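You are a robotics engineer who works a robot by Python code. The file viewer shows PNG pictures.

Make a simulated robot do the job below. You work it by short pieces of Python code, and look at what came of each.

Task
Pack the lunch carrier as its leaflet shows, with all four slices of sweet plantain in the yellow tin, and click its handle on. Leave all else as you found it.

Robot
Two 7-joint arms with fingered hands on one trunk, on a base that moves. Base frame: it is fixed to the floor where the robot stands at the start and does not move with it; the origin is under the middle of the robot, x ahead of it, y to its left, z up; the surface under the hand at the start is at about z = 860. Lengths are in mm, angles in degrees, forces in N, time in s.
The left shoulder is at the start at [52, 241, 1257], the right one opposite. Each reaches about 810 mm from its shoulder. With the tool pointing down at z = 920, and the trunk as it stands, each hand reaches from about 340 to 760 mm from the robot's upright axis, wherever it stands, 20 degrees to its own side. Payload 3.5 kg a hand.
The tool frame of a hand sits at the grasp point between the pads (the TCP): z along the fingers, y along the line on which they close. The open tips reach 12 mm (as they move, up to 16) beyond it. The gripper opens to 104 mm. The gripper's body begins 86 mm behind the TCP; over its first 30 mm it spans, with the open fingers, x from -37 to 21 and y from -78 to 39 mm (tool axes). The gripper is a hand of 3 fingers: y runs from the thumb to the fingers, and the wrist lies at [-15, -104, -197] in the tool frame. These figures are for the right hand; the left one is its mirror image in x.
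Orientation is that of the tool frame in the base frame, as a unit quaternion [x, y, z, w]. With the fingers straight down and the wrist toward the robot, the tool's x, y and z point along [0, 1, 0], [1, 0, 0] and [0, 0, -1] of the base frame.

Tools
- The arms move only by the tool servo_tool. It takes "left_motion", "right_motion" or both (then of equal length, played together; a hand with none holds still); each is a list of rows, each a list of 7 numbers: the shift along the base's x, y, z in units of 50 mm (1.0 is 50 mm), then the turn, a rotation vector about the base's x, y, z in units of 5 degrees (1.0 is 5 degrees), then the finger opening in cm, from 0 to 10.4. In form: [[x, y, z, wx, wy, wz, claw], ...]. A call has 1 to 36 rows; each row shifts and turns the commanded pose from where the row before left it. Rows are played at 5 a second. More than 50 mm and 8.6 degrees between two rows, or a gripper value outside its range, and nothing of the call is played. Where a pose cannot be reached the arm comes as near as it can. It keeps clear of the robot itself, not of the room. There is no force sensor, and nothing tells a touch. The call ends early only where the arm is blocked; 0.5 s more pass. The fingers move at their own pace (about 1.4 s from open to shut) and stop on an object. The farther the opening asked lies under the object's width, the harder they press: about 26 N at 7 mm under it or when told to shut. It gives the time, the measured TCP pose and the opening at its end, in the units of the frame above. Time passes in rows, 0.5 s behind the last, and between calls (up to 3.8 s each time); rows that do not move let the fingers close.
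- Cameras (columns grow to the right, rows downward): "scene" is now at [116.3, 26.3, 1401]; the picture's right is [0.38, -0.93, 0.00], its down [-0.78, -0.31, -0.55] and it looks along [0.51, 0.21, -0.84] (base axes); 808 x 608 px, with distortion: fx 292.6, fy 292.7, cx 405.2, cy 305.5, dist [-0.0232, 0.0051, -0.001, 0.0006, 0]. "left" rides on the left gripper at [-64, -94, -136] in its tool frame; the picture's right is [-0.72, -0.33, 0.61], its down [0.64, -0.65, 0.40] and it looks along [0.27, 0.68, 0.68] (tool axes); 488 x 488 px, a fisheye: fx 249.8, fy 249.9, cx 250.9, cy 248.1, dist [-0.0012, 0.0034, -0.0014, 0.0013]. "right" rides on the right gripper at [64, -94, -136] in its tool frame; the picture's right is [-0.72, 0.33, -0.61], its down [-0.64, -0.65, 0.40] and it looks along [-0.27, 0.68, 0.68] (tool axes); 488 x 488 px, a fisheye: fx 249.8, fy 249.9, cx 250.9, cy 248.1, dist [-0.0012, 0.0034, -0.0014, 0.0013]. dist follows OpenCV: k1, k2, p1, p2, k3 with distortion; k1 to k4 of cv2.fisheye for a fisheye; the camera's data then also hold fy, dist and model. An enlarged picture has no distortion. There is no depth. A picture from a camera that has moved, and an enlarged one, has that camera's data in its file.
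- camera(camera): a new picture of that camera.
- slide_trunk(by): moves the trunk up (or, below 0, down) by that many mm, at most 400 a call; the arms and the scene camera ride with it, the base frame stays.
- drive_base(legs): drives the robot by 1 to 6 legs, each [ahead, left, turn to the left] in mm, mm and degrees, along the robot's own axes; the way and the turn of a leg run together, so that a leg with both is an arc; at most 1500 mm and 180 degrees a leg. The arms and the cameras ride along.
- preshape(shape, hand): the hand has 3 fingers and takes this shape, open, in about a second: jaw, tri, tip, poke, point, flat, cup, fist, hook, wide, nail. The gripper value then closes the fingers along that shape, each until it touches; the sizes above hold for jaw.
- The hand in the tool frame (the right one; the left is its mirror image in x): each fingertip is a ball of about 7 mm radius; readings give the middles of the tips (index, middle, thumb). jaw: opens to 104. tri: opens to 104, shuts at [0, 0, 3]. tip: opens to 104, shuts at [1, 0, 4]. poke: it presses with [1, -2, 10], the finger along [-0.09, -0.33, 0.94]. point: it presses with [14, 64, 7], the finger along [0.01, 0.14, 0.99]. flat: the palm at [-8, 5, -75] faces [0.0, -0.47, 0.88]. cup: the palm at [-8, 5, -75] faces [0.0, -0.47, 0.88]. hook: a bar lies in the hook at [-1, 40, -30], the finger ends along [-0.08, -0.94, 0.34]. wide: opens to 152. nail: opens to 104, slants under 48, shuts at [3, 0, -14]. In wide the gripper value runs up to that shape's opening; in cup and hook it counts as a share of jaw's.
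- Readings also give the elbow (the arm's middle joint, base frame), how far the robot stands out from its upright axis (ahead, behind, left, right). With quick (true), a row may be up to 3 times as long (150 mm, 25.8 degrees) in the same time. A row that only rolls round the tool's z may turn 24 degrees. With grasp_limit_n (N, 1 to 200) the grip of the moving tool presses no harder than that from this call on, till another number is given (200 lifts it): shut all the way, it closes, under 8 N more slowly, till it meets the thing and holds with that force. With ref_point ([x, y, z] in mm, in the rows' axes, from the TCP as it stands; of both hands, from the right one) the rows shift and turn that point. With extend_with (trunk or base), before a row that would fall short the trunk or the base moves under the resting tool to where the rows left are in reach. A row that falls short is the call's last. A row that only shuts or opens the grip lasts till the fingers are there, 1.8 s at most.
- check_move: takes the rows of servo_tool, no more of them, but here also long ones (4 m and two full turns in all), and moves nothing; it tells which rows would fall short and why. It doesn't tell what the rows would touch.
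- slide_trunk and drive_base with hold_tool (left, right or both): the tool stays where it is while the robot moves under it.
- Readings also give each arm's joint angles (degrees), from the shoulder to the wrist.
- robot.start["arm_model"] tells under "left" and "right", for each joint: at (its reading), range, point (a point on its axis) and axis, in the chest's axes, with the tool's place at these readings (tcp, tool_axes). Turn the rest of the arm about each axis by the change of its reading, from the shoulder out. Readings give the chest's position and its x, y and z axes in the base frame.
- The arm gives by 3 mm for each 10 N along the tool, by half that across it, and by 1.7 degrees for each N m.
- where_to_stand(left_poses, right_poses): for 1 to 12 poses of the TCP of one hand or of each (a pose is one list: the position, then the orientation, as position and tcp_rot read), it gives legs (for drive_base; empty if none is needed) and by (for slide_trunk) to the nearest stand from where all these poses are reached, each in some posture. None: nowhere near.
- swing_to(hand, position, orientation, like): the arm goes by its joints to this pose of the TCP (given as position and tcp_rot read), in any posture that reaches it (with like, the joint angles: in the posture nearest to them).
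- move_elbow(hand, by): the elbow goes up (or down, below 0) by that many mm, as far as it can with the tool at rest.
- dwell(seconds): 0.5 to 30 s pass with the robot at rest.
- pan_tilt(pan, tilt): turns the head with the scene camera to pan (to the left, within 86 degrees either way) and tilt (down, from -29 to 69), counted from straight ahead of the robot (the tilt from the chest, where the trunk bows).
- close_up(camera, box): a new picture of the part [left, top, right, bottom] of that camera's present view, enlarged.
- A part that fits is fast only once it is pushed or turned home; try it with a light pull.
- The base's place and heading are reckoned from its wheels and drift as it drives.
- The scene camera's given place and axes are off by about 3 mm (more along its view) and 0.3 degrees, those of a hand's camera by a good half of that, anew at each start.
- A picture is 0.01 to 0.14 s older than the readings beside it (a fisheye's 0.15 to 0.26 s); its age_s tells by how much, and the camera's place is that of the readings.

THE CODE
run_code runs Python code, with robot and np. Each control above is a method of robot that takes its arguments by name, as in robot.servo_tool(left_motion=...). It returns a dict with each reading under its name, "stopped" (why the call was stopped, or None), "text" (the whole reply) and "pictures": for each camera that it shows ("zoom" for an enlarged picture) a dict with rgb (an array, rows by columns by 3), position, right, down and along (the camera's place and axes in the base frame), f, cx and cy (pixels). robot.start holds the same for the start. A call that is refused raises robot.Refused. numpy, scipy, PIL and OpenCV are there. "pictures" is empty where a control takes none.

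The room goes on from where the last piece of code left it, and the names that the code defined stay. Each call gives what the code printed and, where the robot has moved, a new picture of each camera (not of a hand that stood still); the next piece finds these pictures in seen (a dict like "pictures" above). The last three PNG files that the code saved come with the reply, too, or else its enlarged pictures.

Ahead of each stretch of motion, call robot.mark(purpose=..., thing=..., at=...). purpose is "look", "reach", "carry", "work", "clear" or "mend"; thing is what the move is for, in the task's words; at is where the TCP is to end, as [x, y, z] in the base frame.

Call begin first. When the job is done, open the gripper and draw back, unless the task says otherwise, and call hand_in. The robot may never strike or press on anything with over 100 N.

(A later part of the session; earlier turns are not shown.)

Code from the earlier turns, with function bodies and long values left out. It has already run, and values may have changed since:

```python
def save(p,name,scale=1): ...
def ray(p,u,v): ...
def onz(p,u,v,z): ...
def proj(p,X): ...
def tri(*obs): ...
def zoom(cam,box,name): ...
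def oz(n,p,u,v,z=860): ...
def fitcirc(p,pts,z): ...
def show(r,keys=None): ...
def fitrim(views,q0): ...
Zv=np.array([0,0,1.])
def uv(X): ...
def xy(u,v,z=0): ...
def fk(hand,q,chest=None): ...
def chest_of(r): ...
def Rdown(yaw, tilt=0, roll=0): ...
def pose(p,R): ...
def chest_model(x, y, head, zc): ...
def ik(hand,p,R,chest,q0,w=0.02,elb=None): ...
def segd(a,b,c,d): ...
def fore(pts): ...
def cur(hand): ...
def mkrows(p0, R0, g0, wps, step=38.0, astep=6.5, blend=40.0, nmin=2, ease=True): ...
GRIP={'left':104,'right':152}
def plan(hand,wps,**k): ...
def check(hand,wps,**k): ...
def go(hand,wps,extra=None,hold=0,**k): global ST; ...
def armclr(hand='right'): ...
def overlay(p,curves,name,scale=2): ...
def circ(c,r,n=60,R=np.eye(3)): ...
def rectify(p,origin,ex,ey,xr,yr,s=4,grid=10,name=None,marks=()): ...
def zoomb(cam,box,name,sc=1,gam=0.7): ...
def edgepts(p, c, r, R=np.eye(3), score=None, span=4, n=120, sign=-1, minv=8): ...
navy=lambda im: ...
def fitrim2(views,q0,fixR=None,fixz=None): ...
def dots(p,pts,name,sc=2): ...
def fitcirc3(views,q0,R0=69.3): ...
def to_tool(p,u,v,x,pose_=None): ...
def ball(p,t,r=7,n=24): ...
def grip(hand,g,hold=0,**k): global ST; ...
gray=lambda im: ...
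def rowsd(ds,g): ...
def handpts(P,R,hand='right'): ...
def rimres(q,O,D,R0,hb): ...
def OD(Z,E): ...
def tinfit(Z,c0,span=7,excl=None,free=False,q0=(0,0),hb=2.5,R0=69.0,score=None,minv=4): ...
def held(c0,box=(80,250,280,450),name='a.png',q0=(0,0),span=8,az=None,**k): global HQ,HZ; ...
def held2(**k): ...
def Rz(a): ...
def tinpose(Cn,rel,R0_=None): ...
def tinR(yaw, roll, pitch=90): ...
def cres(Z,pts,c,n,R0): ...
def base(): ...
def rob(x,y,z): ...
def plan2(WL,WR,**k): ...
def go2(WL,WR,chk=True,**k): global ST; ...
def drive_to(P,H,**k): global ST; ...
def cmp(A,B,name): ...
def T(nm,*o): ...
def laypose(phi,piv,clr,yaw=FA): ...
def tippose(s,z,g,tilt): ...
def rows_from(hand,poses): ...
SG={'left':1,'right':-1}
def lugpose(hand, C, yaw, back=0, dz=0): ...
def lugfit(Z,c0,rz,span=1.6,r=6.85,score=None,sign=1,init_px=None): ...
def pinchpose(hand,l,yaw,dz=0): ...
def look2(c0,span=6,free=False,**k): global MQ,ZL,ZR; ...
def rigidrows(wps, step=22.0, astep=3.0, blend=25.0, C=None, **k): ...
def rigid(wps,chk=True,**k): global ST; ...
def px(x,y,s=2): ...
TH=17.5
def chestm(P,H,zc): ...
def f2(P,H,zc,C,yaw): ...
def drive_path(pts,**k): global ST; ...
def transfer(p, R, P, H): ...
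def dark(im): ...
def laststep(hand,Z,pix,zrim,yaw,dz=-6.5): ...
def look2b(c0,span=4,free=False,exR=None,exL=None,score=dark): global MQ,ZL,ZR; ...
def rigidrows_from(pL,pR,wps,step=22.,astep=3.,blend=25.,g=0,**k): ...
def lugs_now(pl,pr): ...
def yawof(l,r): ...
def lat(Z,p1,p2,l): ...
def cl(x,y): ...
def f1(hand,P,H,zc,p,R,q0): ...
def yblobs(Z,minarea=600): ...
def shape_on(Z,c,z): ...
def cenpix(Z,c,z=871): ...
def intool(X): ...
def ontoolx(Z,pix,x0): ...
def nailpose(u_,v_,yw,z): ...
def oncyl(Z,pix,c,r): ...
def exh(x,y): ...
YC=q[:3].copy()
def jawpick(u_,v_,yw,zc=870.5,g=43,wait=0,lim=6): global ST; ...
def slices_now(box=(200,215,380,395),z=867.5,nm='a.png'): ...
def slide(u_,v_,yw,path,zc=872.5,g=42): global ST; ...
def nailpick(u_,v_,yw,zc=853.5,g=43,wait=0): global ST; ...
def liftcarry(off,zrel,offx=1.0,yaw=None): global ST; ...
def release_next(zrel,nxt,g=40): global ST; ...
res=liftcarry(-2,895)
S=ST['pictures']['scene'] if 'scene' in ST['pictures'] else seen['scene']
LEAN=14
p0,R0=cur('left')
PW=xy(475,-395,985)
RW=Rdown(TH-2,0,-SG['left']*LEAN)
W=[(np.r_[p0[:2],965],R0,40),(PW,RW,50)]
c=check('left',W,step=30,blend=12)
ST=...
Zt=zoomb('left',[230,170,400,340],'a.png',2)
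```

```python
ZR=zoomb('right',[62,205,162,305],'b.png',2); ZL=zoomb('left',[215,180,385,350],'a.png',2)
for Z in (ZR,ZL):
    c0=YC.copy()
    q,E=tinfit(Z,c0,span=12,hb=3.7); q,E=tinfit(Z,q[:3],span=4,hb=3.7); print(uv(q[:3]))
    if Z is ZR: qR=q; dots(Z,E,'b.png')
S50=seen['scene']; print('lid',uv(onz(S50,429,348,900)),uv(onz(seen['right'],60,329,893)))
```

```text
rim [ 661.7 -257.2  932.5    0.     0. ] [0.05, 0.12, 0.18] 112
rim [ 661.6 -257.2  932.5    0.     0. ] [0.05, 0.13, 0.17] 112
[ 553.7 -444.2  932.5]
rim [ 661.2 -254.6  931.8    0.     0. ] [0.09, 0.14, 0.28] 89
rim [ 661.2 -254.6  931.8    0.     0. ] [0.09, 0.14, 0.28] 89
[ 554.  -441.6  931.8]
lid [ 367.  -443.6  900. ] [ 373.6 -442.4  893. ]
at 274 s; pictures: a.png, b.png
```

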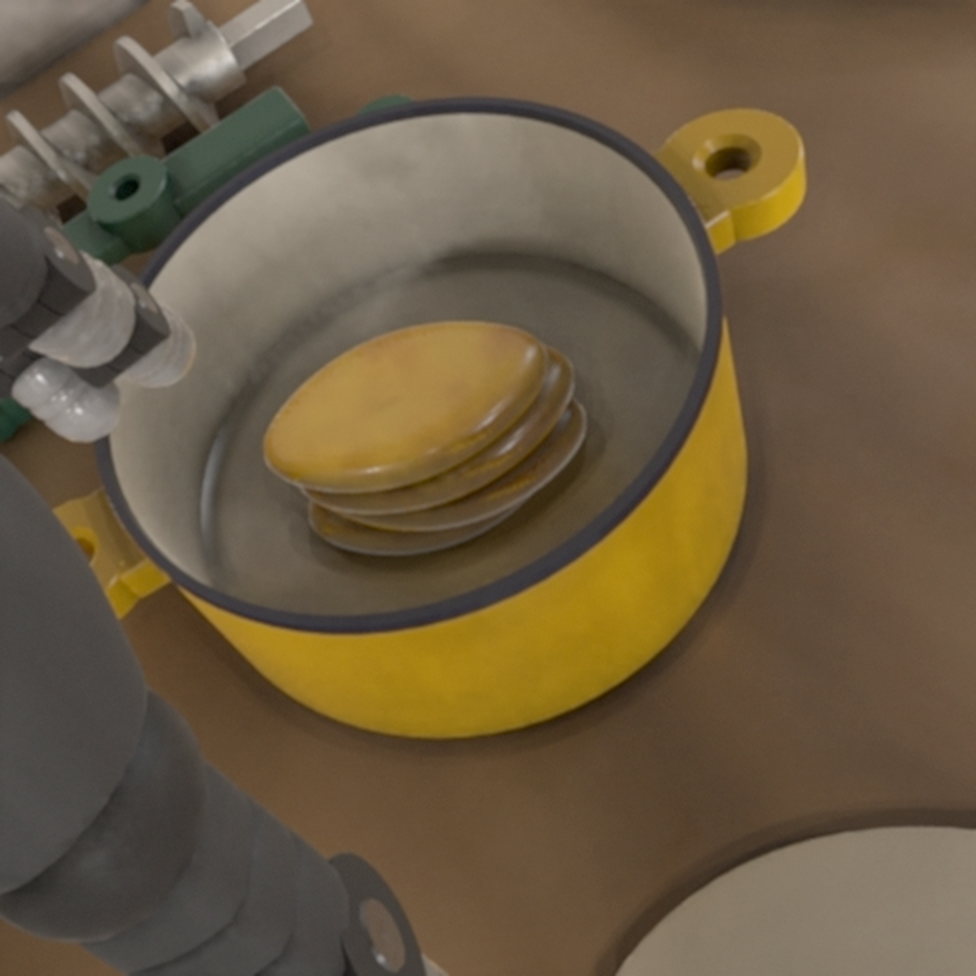

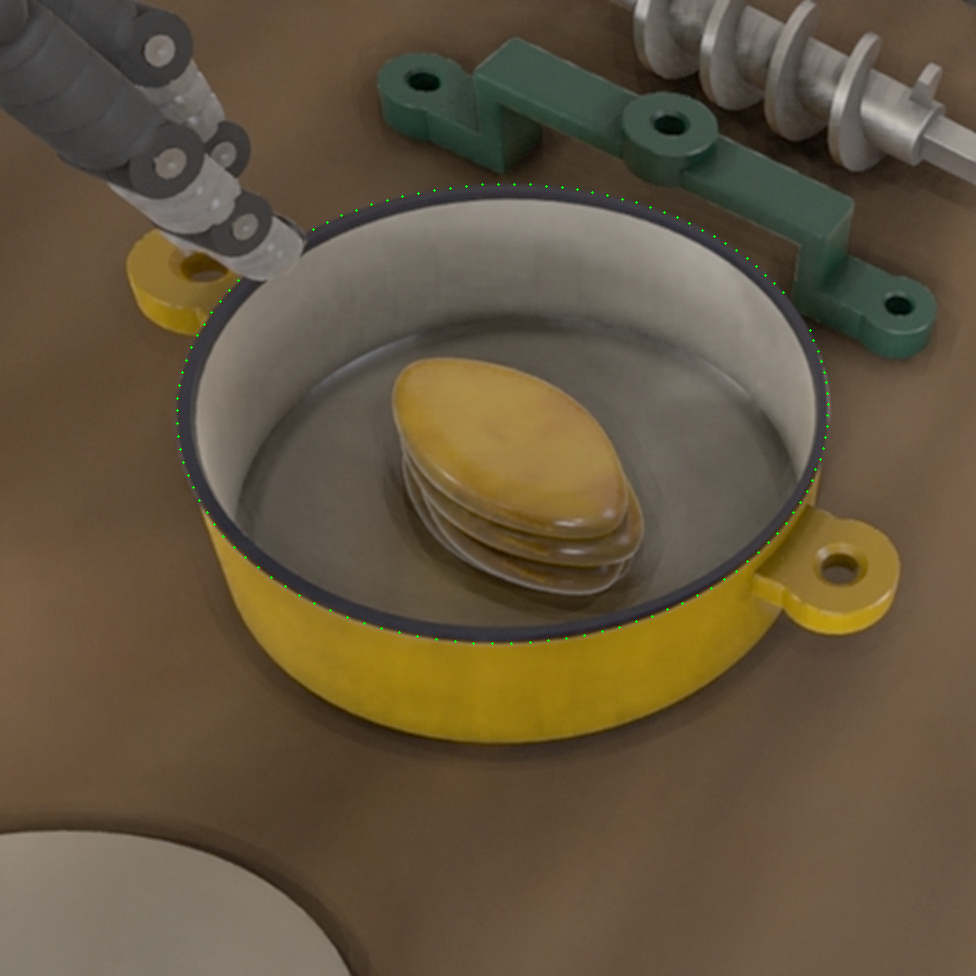

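```python
l1,l2=onz(ZR,*px(203,265),qR[2]-12),onz(ZR,*px(842,565),qR[2]-12); TY=yawof(l1,l2); print(TY-TH,np.linalg.norm(l1-l2))
YC=np.array([661.5,-256.5,930.])
ST=robot.slide_trunk(by=35); show(ST,['position','joint ang','elbow'])
p,R=lugpose('right',YC,TY,back=38)
W=[(p+[0,0,60]+xy(-25,-25),R,48),(p,R,48)]
c=check('right',W)
if 'every row' in c['text']:
    go('right',W); print('elbow',uv(ST['right_elbow']))
    ZR=zoomb('right',[70,215,280,425],'b.png',2); q,E=tinfit(ZR,YC,span=8,hb=3.7); dots(ZR,E,'b.png')
```

```text
-1.0170532694242773 169.54863866731057
stopped None
left_position [571.0, -235.4, 1021.4]
left_joint angles [16.4, 26.2, -18.3, 116.9, 20.3, -81.4, 41.5]
left_elbow [214.8, -117.0, 1096.3]
right_position [595.1, -498.0, 1232.9]
right_joint angles [62.8, 20.9, -41.8, 118.9, 43.1, -107.9, 64.2]
right_elbow [473.9, -784.6, 1234.3]
chest position [148.5, -496.3, 1354.9]
11 rows: every row is in reach
right fingertips at the last pose, as now bent (base frame): [[716.0, -331.0, 949.0], [721.0, -347.0, 946.0], [656.0, -355.0, 949.0]]
stopped None | pos [ 689.1 -346.8  949.9] err [ 0.7  0.6 -2.4] rot err [-0.3  0.1  0.2] grip 49.0 
 joints [54.4, -3.6, -64.1, 51.9, 26.3, -50.0, 51.4] elbow [435.2, -652.4, 1179.8] tips [[5.7, 32.3, 3.8], [-10.6, 30.8, 3.0], [0.1, -32.2, 3.0]] chest [148.1, -496.5, 1354.6]
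elbow [ 218.9 -753.1 1179.8]
rim [ 661.3 -256.4  929.1    0.     0. ] [0.05, 0.1, 0.19] 68
at 278 s; pictures: scene, right, left, b.png
```

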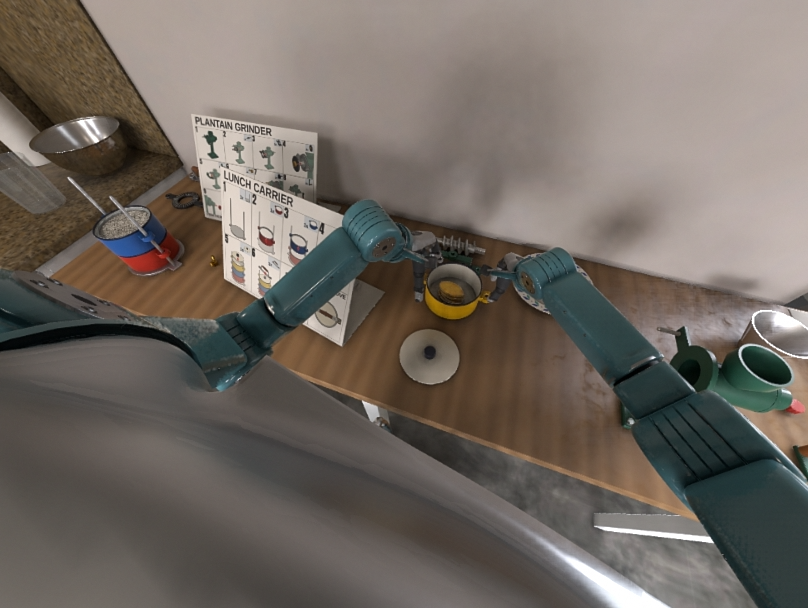

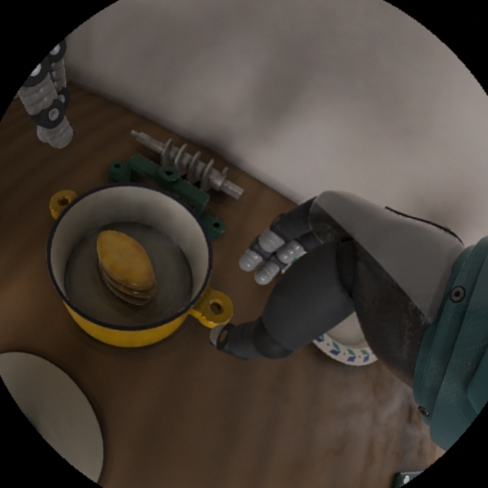

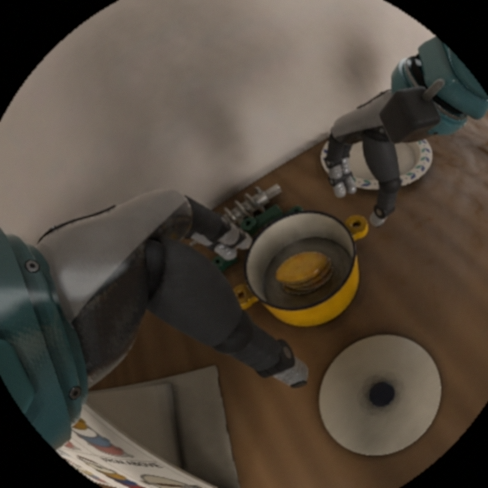

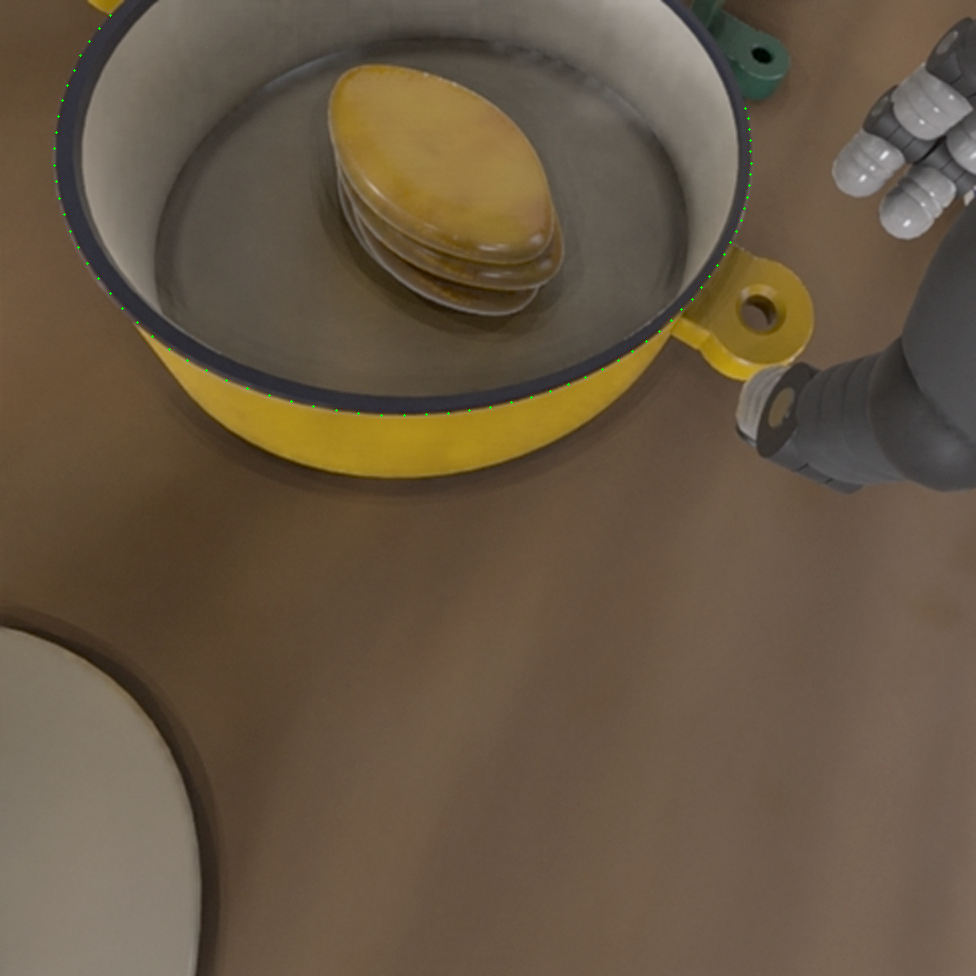

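```python
dR=laststep('right',ZR,(761,310),q[2],TY,dz=-6)-SG['right']*Rdown(TY)[:,0]*0.7
r=go('right',[(cur('right')[0]+dR,cur('right')[1],44)],step=15)
def look1(hand,c0,span=5,free=False,score=None):
    Z=zoomb(hand,[215,165,435,385] if hand=='left' else [55,165,275,385],'a.png' if hand=='left' else 'b.png',2)
    q,E=tinfit(Z,c0,span=span,hb=3.7,free=free,score=score); out=SG[hand]*Rdown(TY)[:,0]
    p,R=cur(hand); tips=np.array(ST[hand+'_fingertips'])@R.T+p
    print(hand,'tips radial,tangential,height',((tips-q[:3])@np.stack([out,Rdown(TY)[:,1],Zv],1)).round(1).tolist()); return Z,q
ZR,qR=look1('right',YC)
```

```text
right lug [ 685.  -338.   917.1] step [ -4.1   8.7 -35.4] (radial,tang,z) [ -9.5  -1.4 -35.4]
stopped None | pos [ 684.8 -335.4  914.7] err [-0.   2.   0.2] rot err [ 0.2  0.  -0.1] grip 43.9 
 joints [57.4, -7.2, -75.9, 40.8, 32.2, -40.4, 56.4] elbow [436.2, -632.1, 1190.1] tips [[5.6, 28.1, 3.9], [-11.0, 28.8, 4.2], [-0.7, -30.1, 2.7]] chest [148.0, -495.5, 1355.8]
rim [ 662.9 -255.   928.4    0.     0. ] [0.06, 0.13, 0.21] 86
right tips radial,tangential,height [[76.9, 26.3, -16.3], [92.9, 27.0, -20.5], [83.5, -31.9, -16.4]]
at 279 s; pictures: scene, right, b.png
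```

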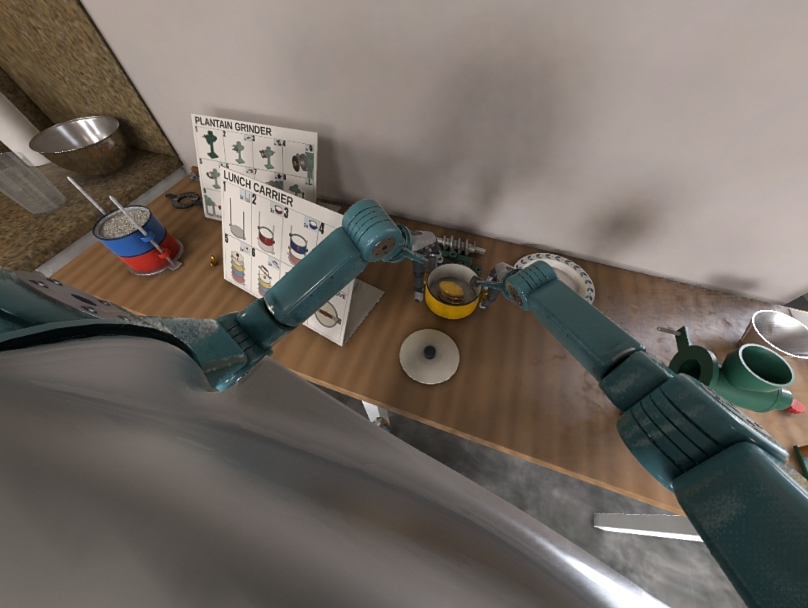

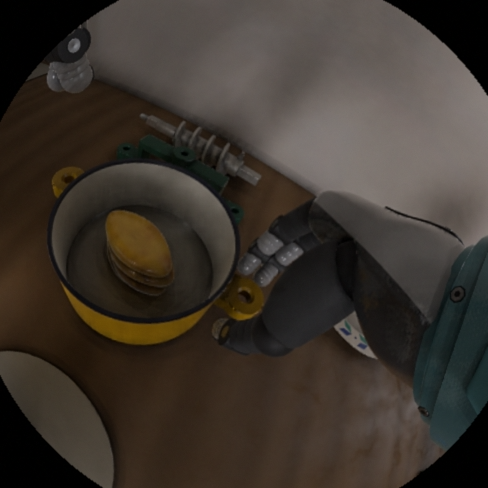

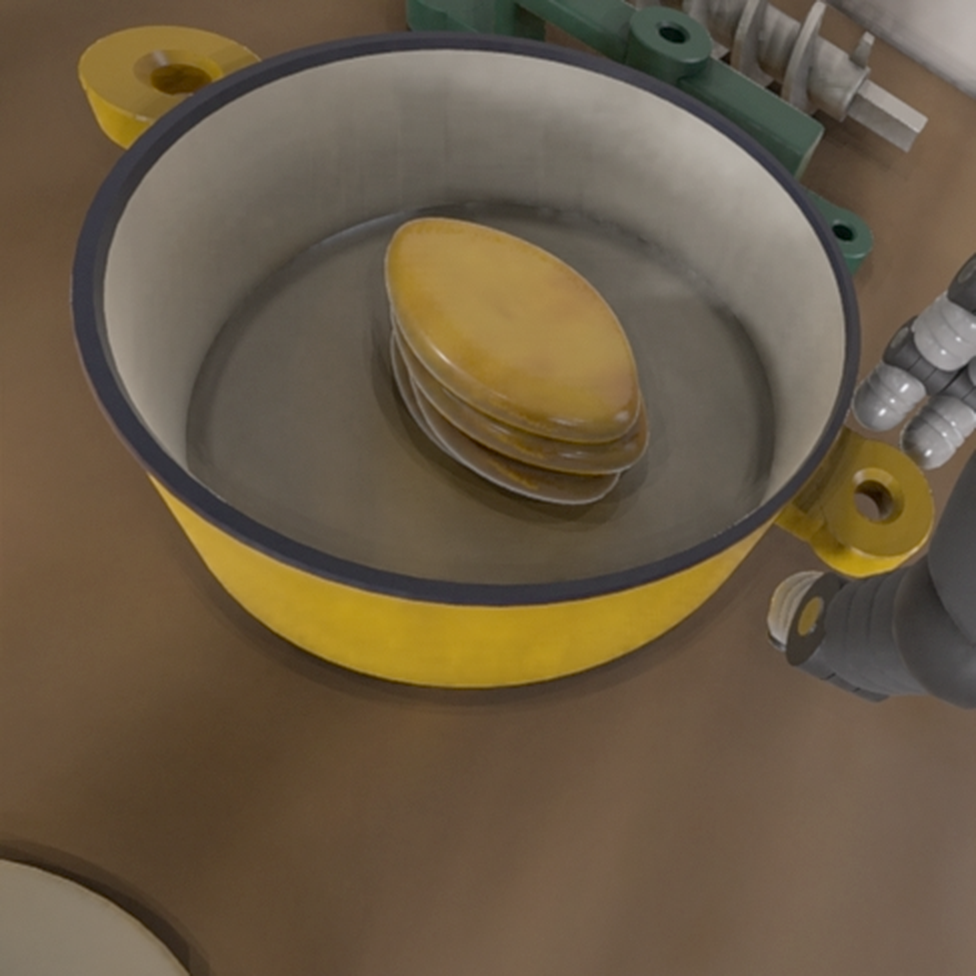

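```python
Yt=Rdown(TY)[:,1]; Xt=Rdown(TY)[:,0]
ST=robot.servo_tool(right_motion=rowsd([Yt*2+SG['right']*Xt*.5+[0,0,-2]],40)+rowsd([[0,0,0]],0),grasp_limit_n=200); GRIP['right']=0
show(ST,['right_position','right_grip','right_fing'])
dd=xy(-8,-105); YC2=YC+dd
robot.mark(purpose='carry',thing='yellow tin',at=list(map(float,cur('right')[0]+dd)))
pl,Rl=lugpose('left',YC2,TY,back=40)
if 15<ST['right_grip_width']<30:
    r=go2([(pl,Rl,48)],[(cur('right')[0]+dd,cur('right')[1],0)],step=15,astep=4)
    print('elbows',uv(ST['left_elbow']),uv(ST['right_elbow']))
    ZR,qR=look1('right',YC2,span=8,free=True); ZL,qL=look1('left',YC2,span=8)
```

```text
stopped None
right_position [686.8, -336.5, 914.1]
right_grip_width 22.5
right_fingertips [[5.5, 17.7, 4.1], [-10.4, 19.9, 4.1], [0.4, -17.6, 3.4]]
stopped None t 283.5 chest [148.7, -495.4, 1354.9]
left [ 658.3 -266.8  953.3] err [-0.1  0.8 -0.9] [-0. -0. -0.] grip 43.2 [27.1, 15.0, -25.4, 87.9, 13.5, -66.4, 38.7] elbow [270.8, -168.0, 1100.3]
right [ 709.5 -438.5  913.1] err [-1.2  0.5 -1. ] [ 0.1  0.1 -0.1] grip 20.7 [58.2, 11.7, -80.5, 57.6, 39.5, -39.0, 55.3] elbow [456.4, -730.9, 1189.9]
elbows [ 207.7 -241.7 1100.3] [ 215.5 -834.3 1189.9]
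rim [ 680.8 -358.9  927.7    0.1    0.1] [0.07, 0.12, 0.25] 100
right tips radial,tangential,height [[76.6, 23.2, -17.1], [94.7, 22.5, -21.7], [84.2, -12.1, -16.7]]
rim [ 679.6 -357.   930.9    0.     0. ] [0.1, 0.23, 0.44] 103
left tips radial,tangential,height [[85.7, 31.4, 21.5], [102.2, 35.6, 16.6], [92.1, -20.9, 20.7]]
at 283 s; pictures: scene, right, left, b.png, a.png
```

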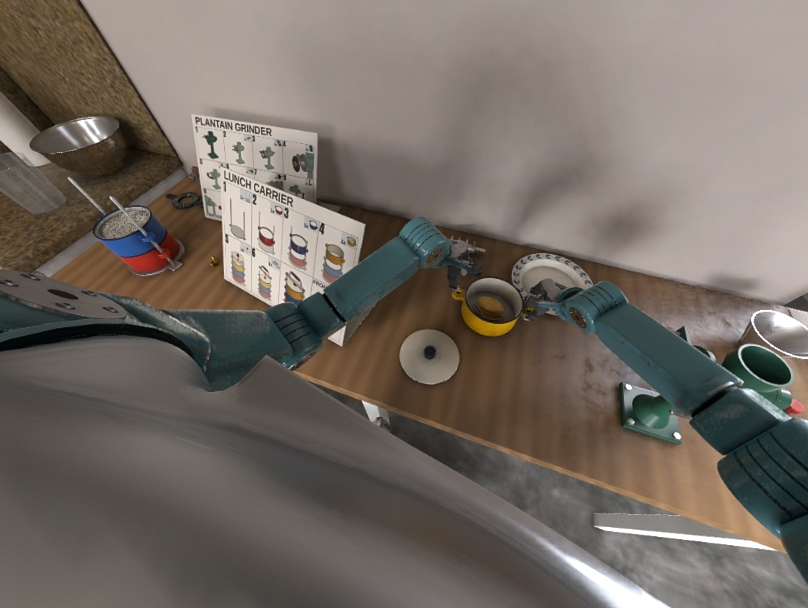

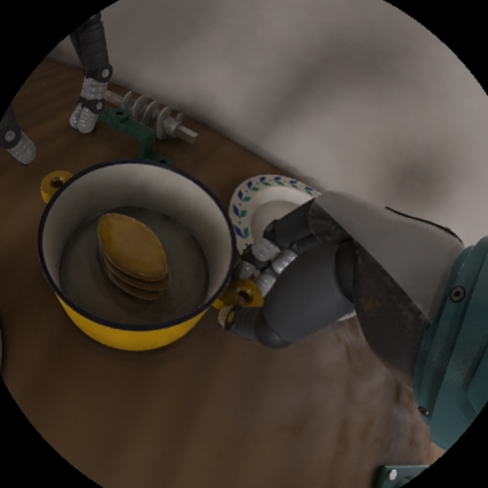

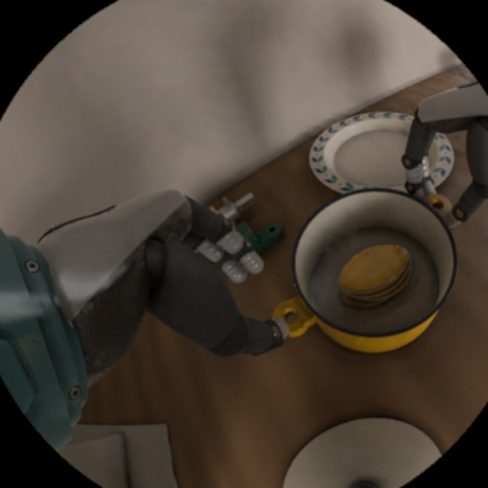

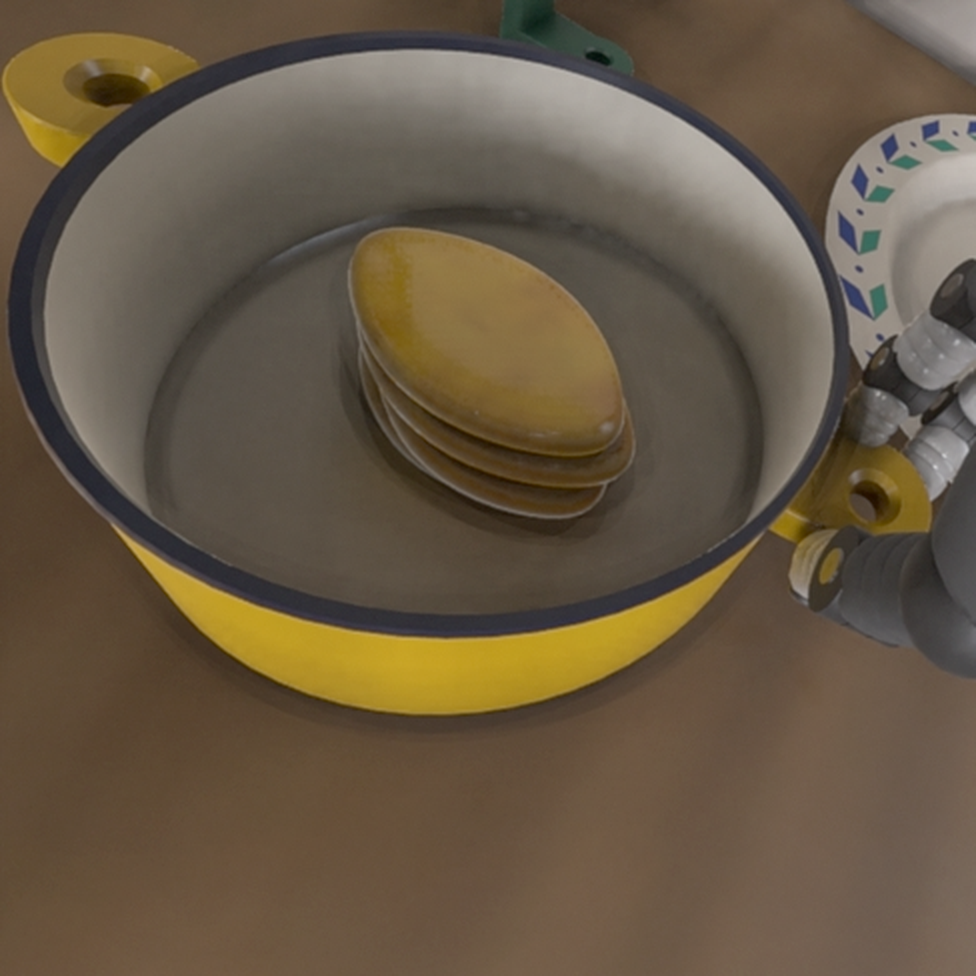

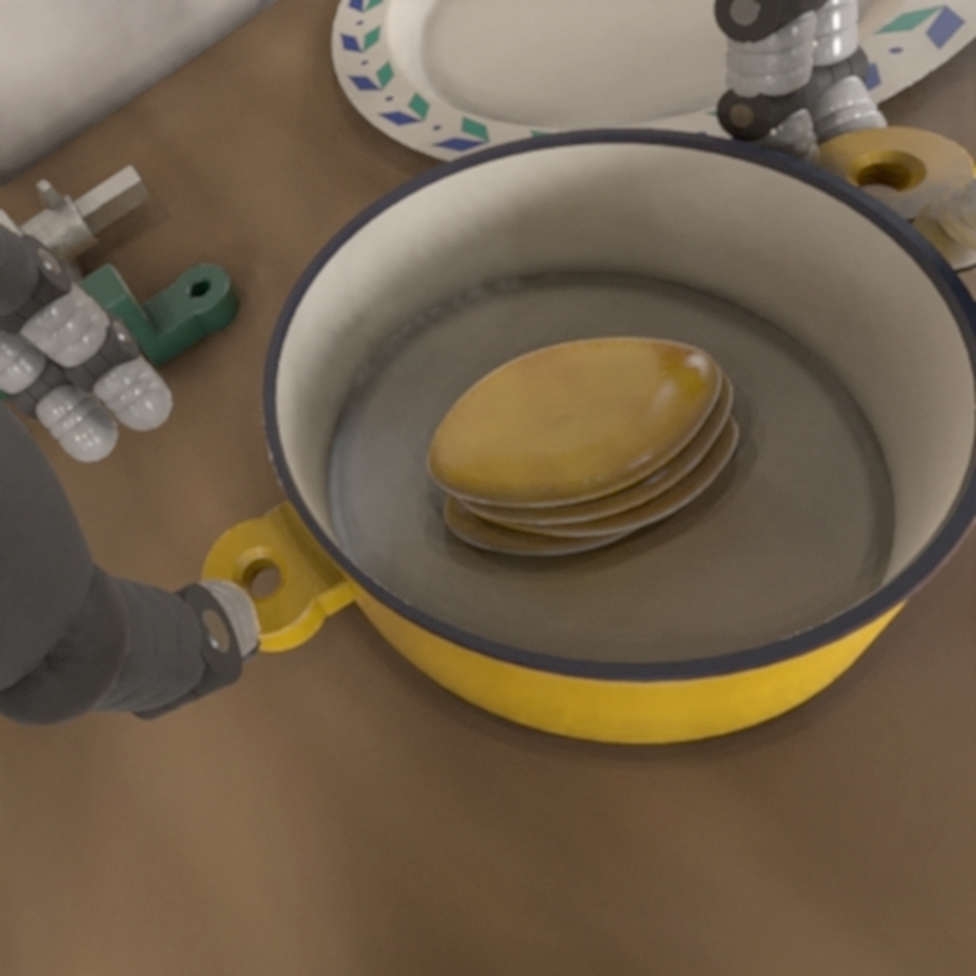

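```python
l1,l2=onz(ZL,*px(258,574),qL[2]-12),onz(ZL,*px(885,172),qL[2]-12); TY=yawof(l1,l2); print(TY-TH,np.linalg.norm(l1-l2))
dL=laststep('left',ZL,(258,574),qL[2],TY,dz=-6.5)-SG['left']*Rdown(TY)[:,0]*0.5
robot.mark(purpose='reach',thing='yellow tin',at=list(map(float,cur('left')[0]+dL)))
r=go('left',[(cur('left')[0]+dL,Rdown(TY-1,0,-SG['left']*LEAN),44)],step=15)
YC2=np.array([680,-358,929.]); ZL,qL=look1('left',YC2)
```

```text
1.8141286182862189 169.69181436905117
left lug [ 651.7 -276.8  918.9] step [ -6.6  -9.8 -37.5] (radial,tang,z) [ -7.1  -9.5 -37.5]
stopped None | pos [ 652.7 -279.6  918.2] err [ 0.8 -2.5  2.4] rot err [-0.2  0.1 -0.1] grip 45.1 
 joints [24.5, 12.5, -26.3, 83.9, 8.7, -61.4, 41.6] elbow [262.2, -184.5, 1091.5] tips [[-6.3, 28.7, 4.5], [11.3, 29.3, 3.8], [0.2, -31.2, 3.4]] chest [148.5, -495.4, 1354.9]
rim [ 683.8 -360.4  929.     0.     0. ] [0.14, 0.27, 0.36] 104
left tips radial,tangential,height [[78.8, 25.9, -13.7], [96.0, 26.8, -17.4], [86.6, -33.9, -14.1]]
at 285 s; pictures: scene, left, a.png
```

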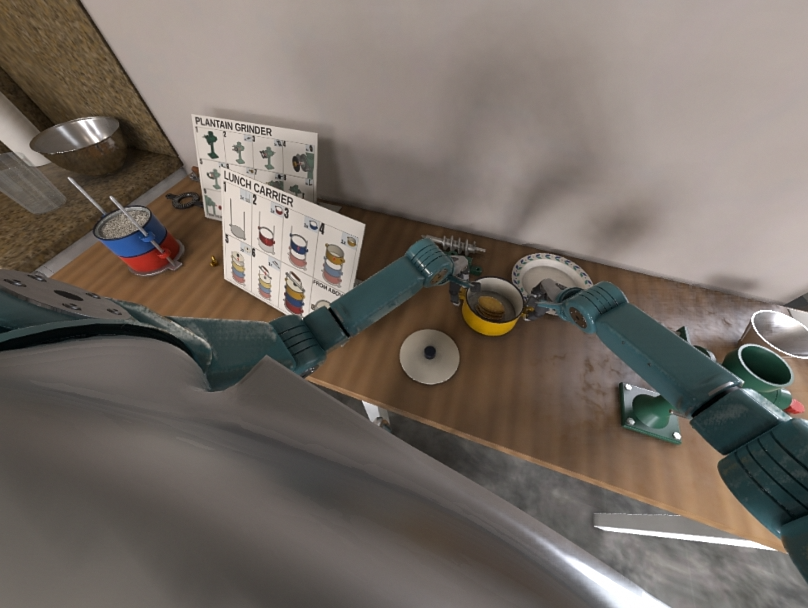

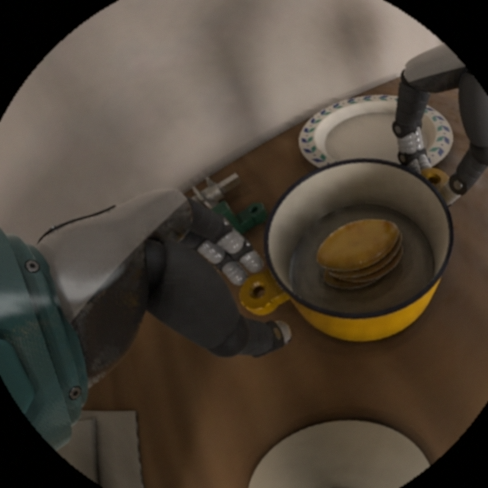

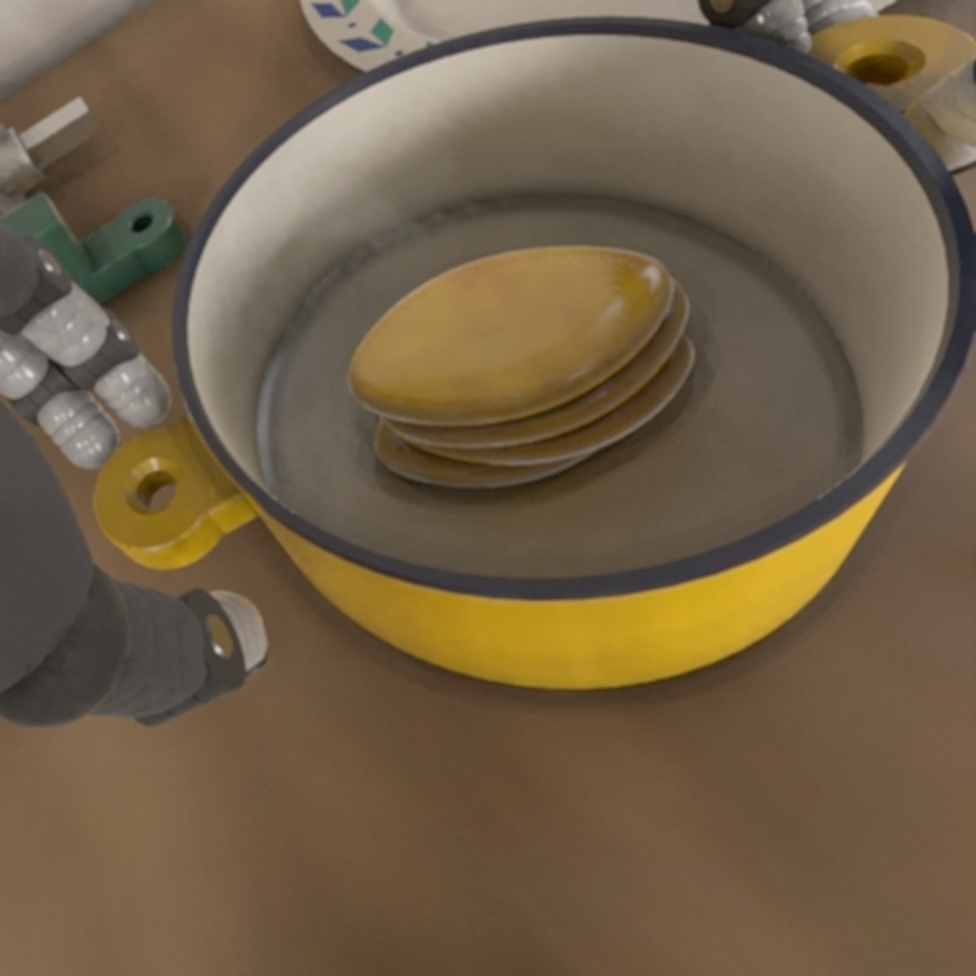

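```python
ZL,qL=look1('left',qL[:3],free=True)
dL=laststep('left',ZL,(153,484),qL[2],TY,dz=-6.3)-SG['left']*Rdown(TY)[:,0]*0.5
ST=robot.servo_tool(left_motion=rowsd([dL],40)+rowsd([[0,0,0]],0),grasp_limit_n=200); GRIP['left']=0
show(ST,['position','grip','fing'])
if 15<ST['left_grip_width']<28:
    robot.mark(purpose='carry',thing='yellow tin',at=list(map(float,cur('left')[0]+[0,0,25])))
    a=rowsd([[0,0,3],[0,0,6],[0,0,7],[0,0,6],[0,0,3]],0)
    ST=robot.servo_tool(left_motion=a,right_motion=a); show(ST,['position','grip','joint ang'])
    YC2=np.array([682,-359,953.]); ZR,qR=look1('right',YC2,free=True); ZL,qL=look1('left',YC2,free=True)
```

```text
rim [ 683.7 -360.7  929.2    0.4    0. ] [0.08, 0.17, 0.29] 102
left tips radial,tangential,height [[79.0, 26.1, -13.9], [96.2, 27.0, -17.5], [86.8, -33.7, -14.3]]
left lug [ 658.7 -279.8  917.2] step [ 6.   0.  -3.9] (radial,tang,z) [-2.   5.7 -3.9]
stopped None
left_position [658.1, -278.9, 913.1]
left_grip_width 22.1
left_fingertips [[-6.4, 17.8, 4.8], [11.1, 18.3, 3.1], [-0.4, -17.6, 3.7]]
right_position [709.4, -438.7, 913.3]
right_grip_width 20.7
right_fingertips [[4.2, 18.0, 3.8], [-11.7, 17.5, 4.4], [0.1, -17.8, 3.0]]
chest position [148.5, -495.3, 1354.9]
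stopped None
left_position [659.4, -279.8, 937.4]
left_grip_width 21.1
left_joint angles [26.2, 12.3, -25.9, 85.3, 9.3, -64.6, 41.3]
right_position [711.2, -440.9, 940.1]
right_grip_width 19.7
right_joint angles [60.8, 14.2, -81.0, 63.3, 40.5, -42.9, 57.3]
chest position [148.9, -495.3, 1354.6]
rim [ 683.7 -360.6  953.8   -0.9    0.1] [0.07, 0.15, 0.25] 109
right tips radial,tangential,height [[77.9, 17.3, -16.6], [96.1, 16.3, -20.8], [83.2, -18.4, -16.5]]
rim [ 683.  -358.   955.8   -0.5    0.2] [0.07, 0.18, 0.28] 91
left tips radial,tangential,height [[73.8, 20.9, -20.7], [91.5, 22.2, -24.1], [81.5, -14.4, -20.8]]
at 289 s; pictures: scene, right, left, b.png, a.png
```

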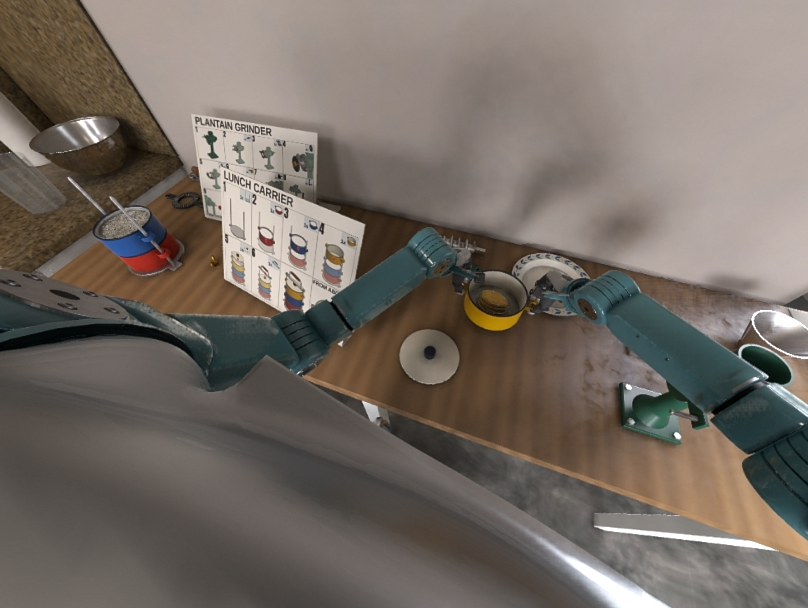

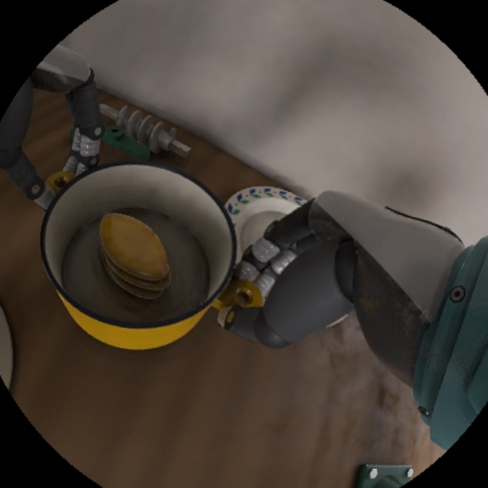

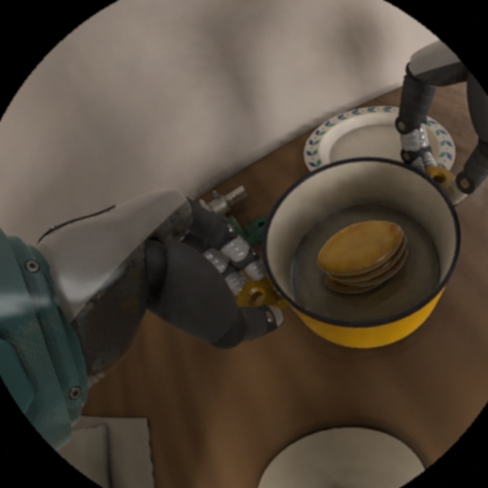

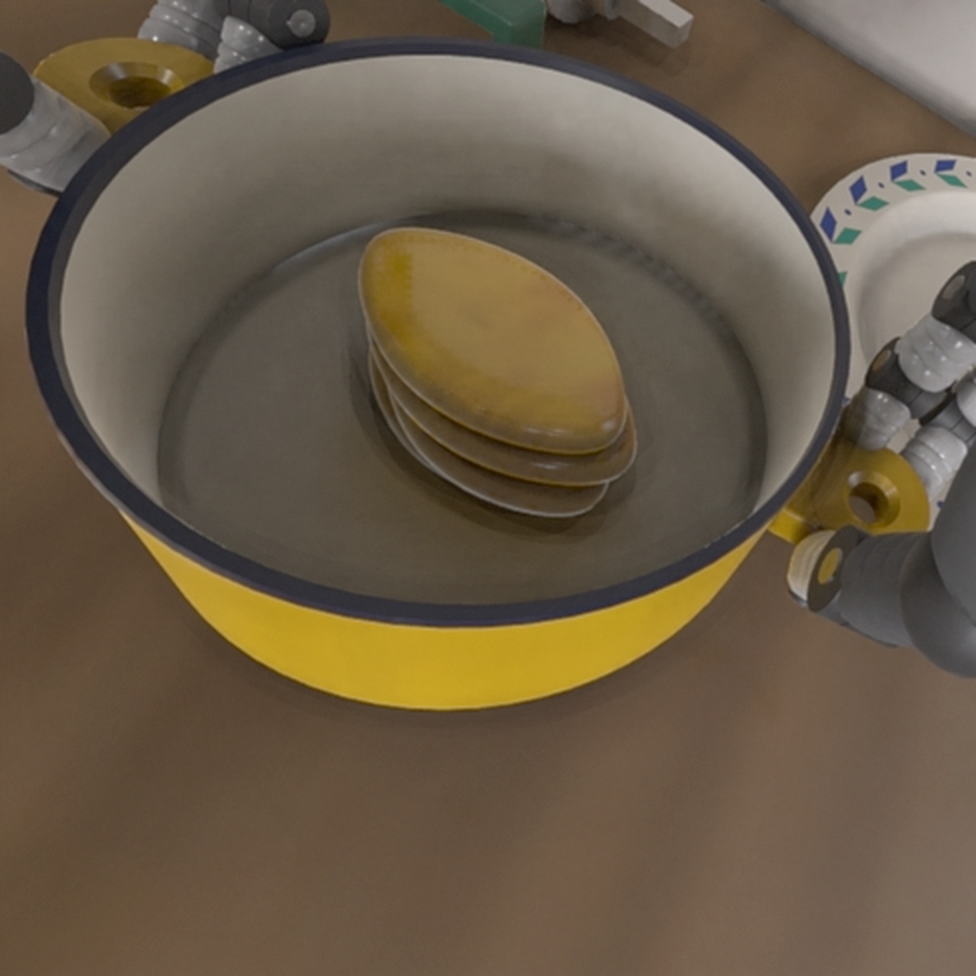

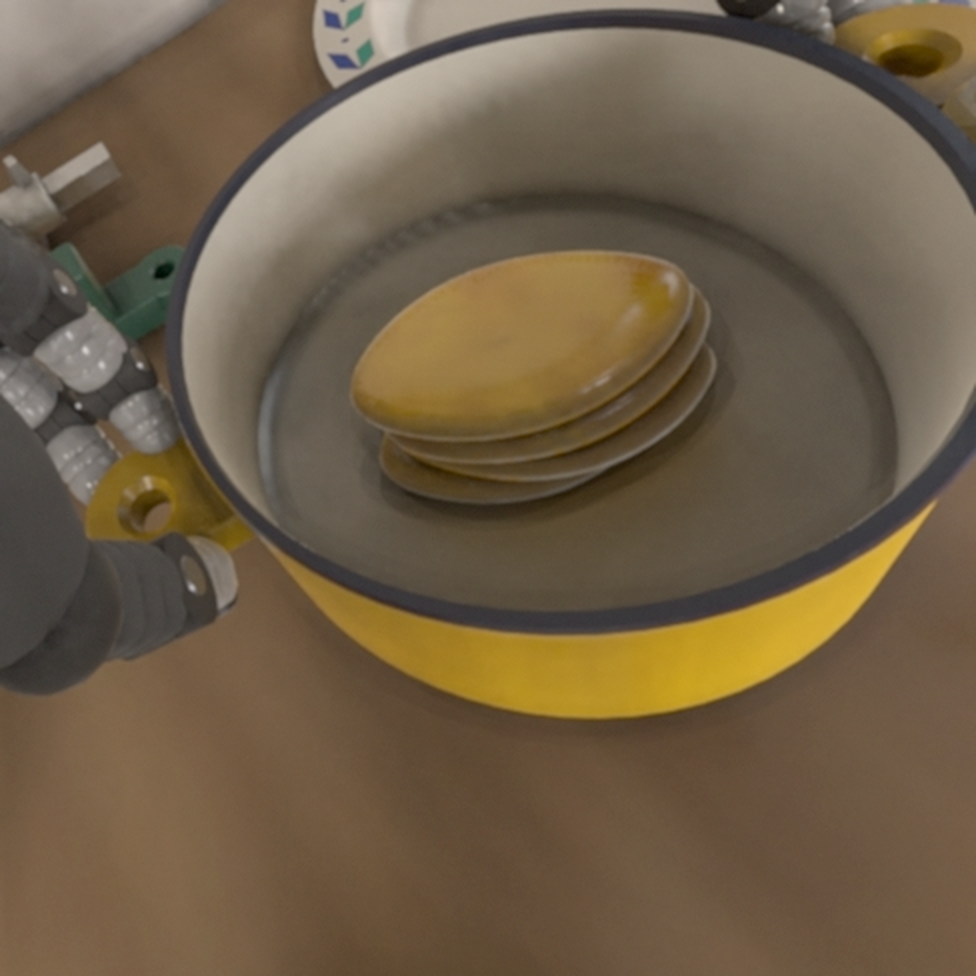

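```python
TY=yawof(cur('left')[0],cur('right')[0]); print(TY-TH)
b,h=base(); dd=Rz(h)@np.array([-35,0,0])
robot.mark(purpose='carry',thing='yellow tin',at=list(map(float,cur('left')[0]+dd+[0,0,268])))
r=rigid([(dd*0.2+[0,0,80],0),(dd+[0,0,268],0)],step=17)
if r:
    YC3=YC2+dd+[0,0,269]; ZR,qR=look1('right',YC3,free=True); ZL,qL=look1('left',YC3,free=True); print(uv(ST['left_elbow']),uv(ST['right_elbow']))
```

```text
0.3246449703114642
18 rows
stopped None
left_position [623.2, -283.8, 1207.2]
left_grip_width 20.5
left_joint angles [49.5, 13.6, -21.5, 112.3, 21.7, -112.1, 46.0]
left_elbow [359.6, -160.3, 1176.8]
right_position [673.9, -444.7, 1208.3]
right_grip_width 20.5
right_joint angles [83.3, 23.2, -70.1, 93.4, 57.2, -76.7, 62.8]
right_elbow [497.2, -782.5, 1320.0]
chest position [148.9, -495.4, 1355.3]
rim [ 648.  -366.4 1223.4   -0.4    0.3] [0.09, 0.17, 0.33] 111
right tips radial,tangential,height [[77.2, 18.9, -17.0], [93.1, 17.9, -22.2], [81.3, -17.2, -17.9]]
rim [ 647.9 -364.2 1222.9   -0.3    0.2] [0.08, 0.16, 0.32] 99
left tips radial,tangential,height [[77.0, 17.8, -17.9], [93.1, 19.2, -21.4], [82.6, -16.8, -18.4]]
[ 294.8 -261.  1176.8] [ 238.9 -895.8 1320. ]
at 293 s; pictures: scene, right, left, b.png, a.png
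```

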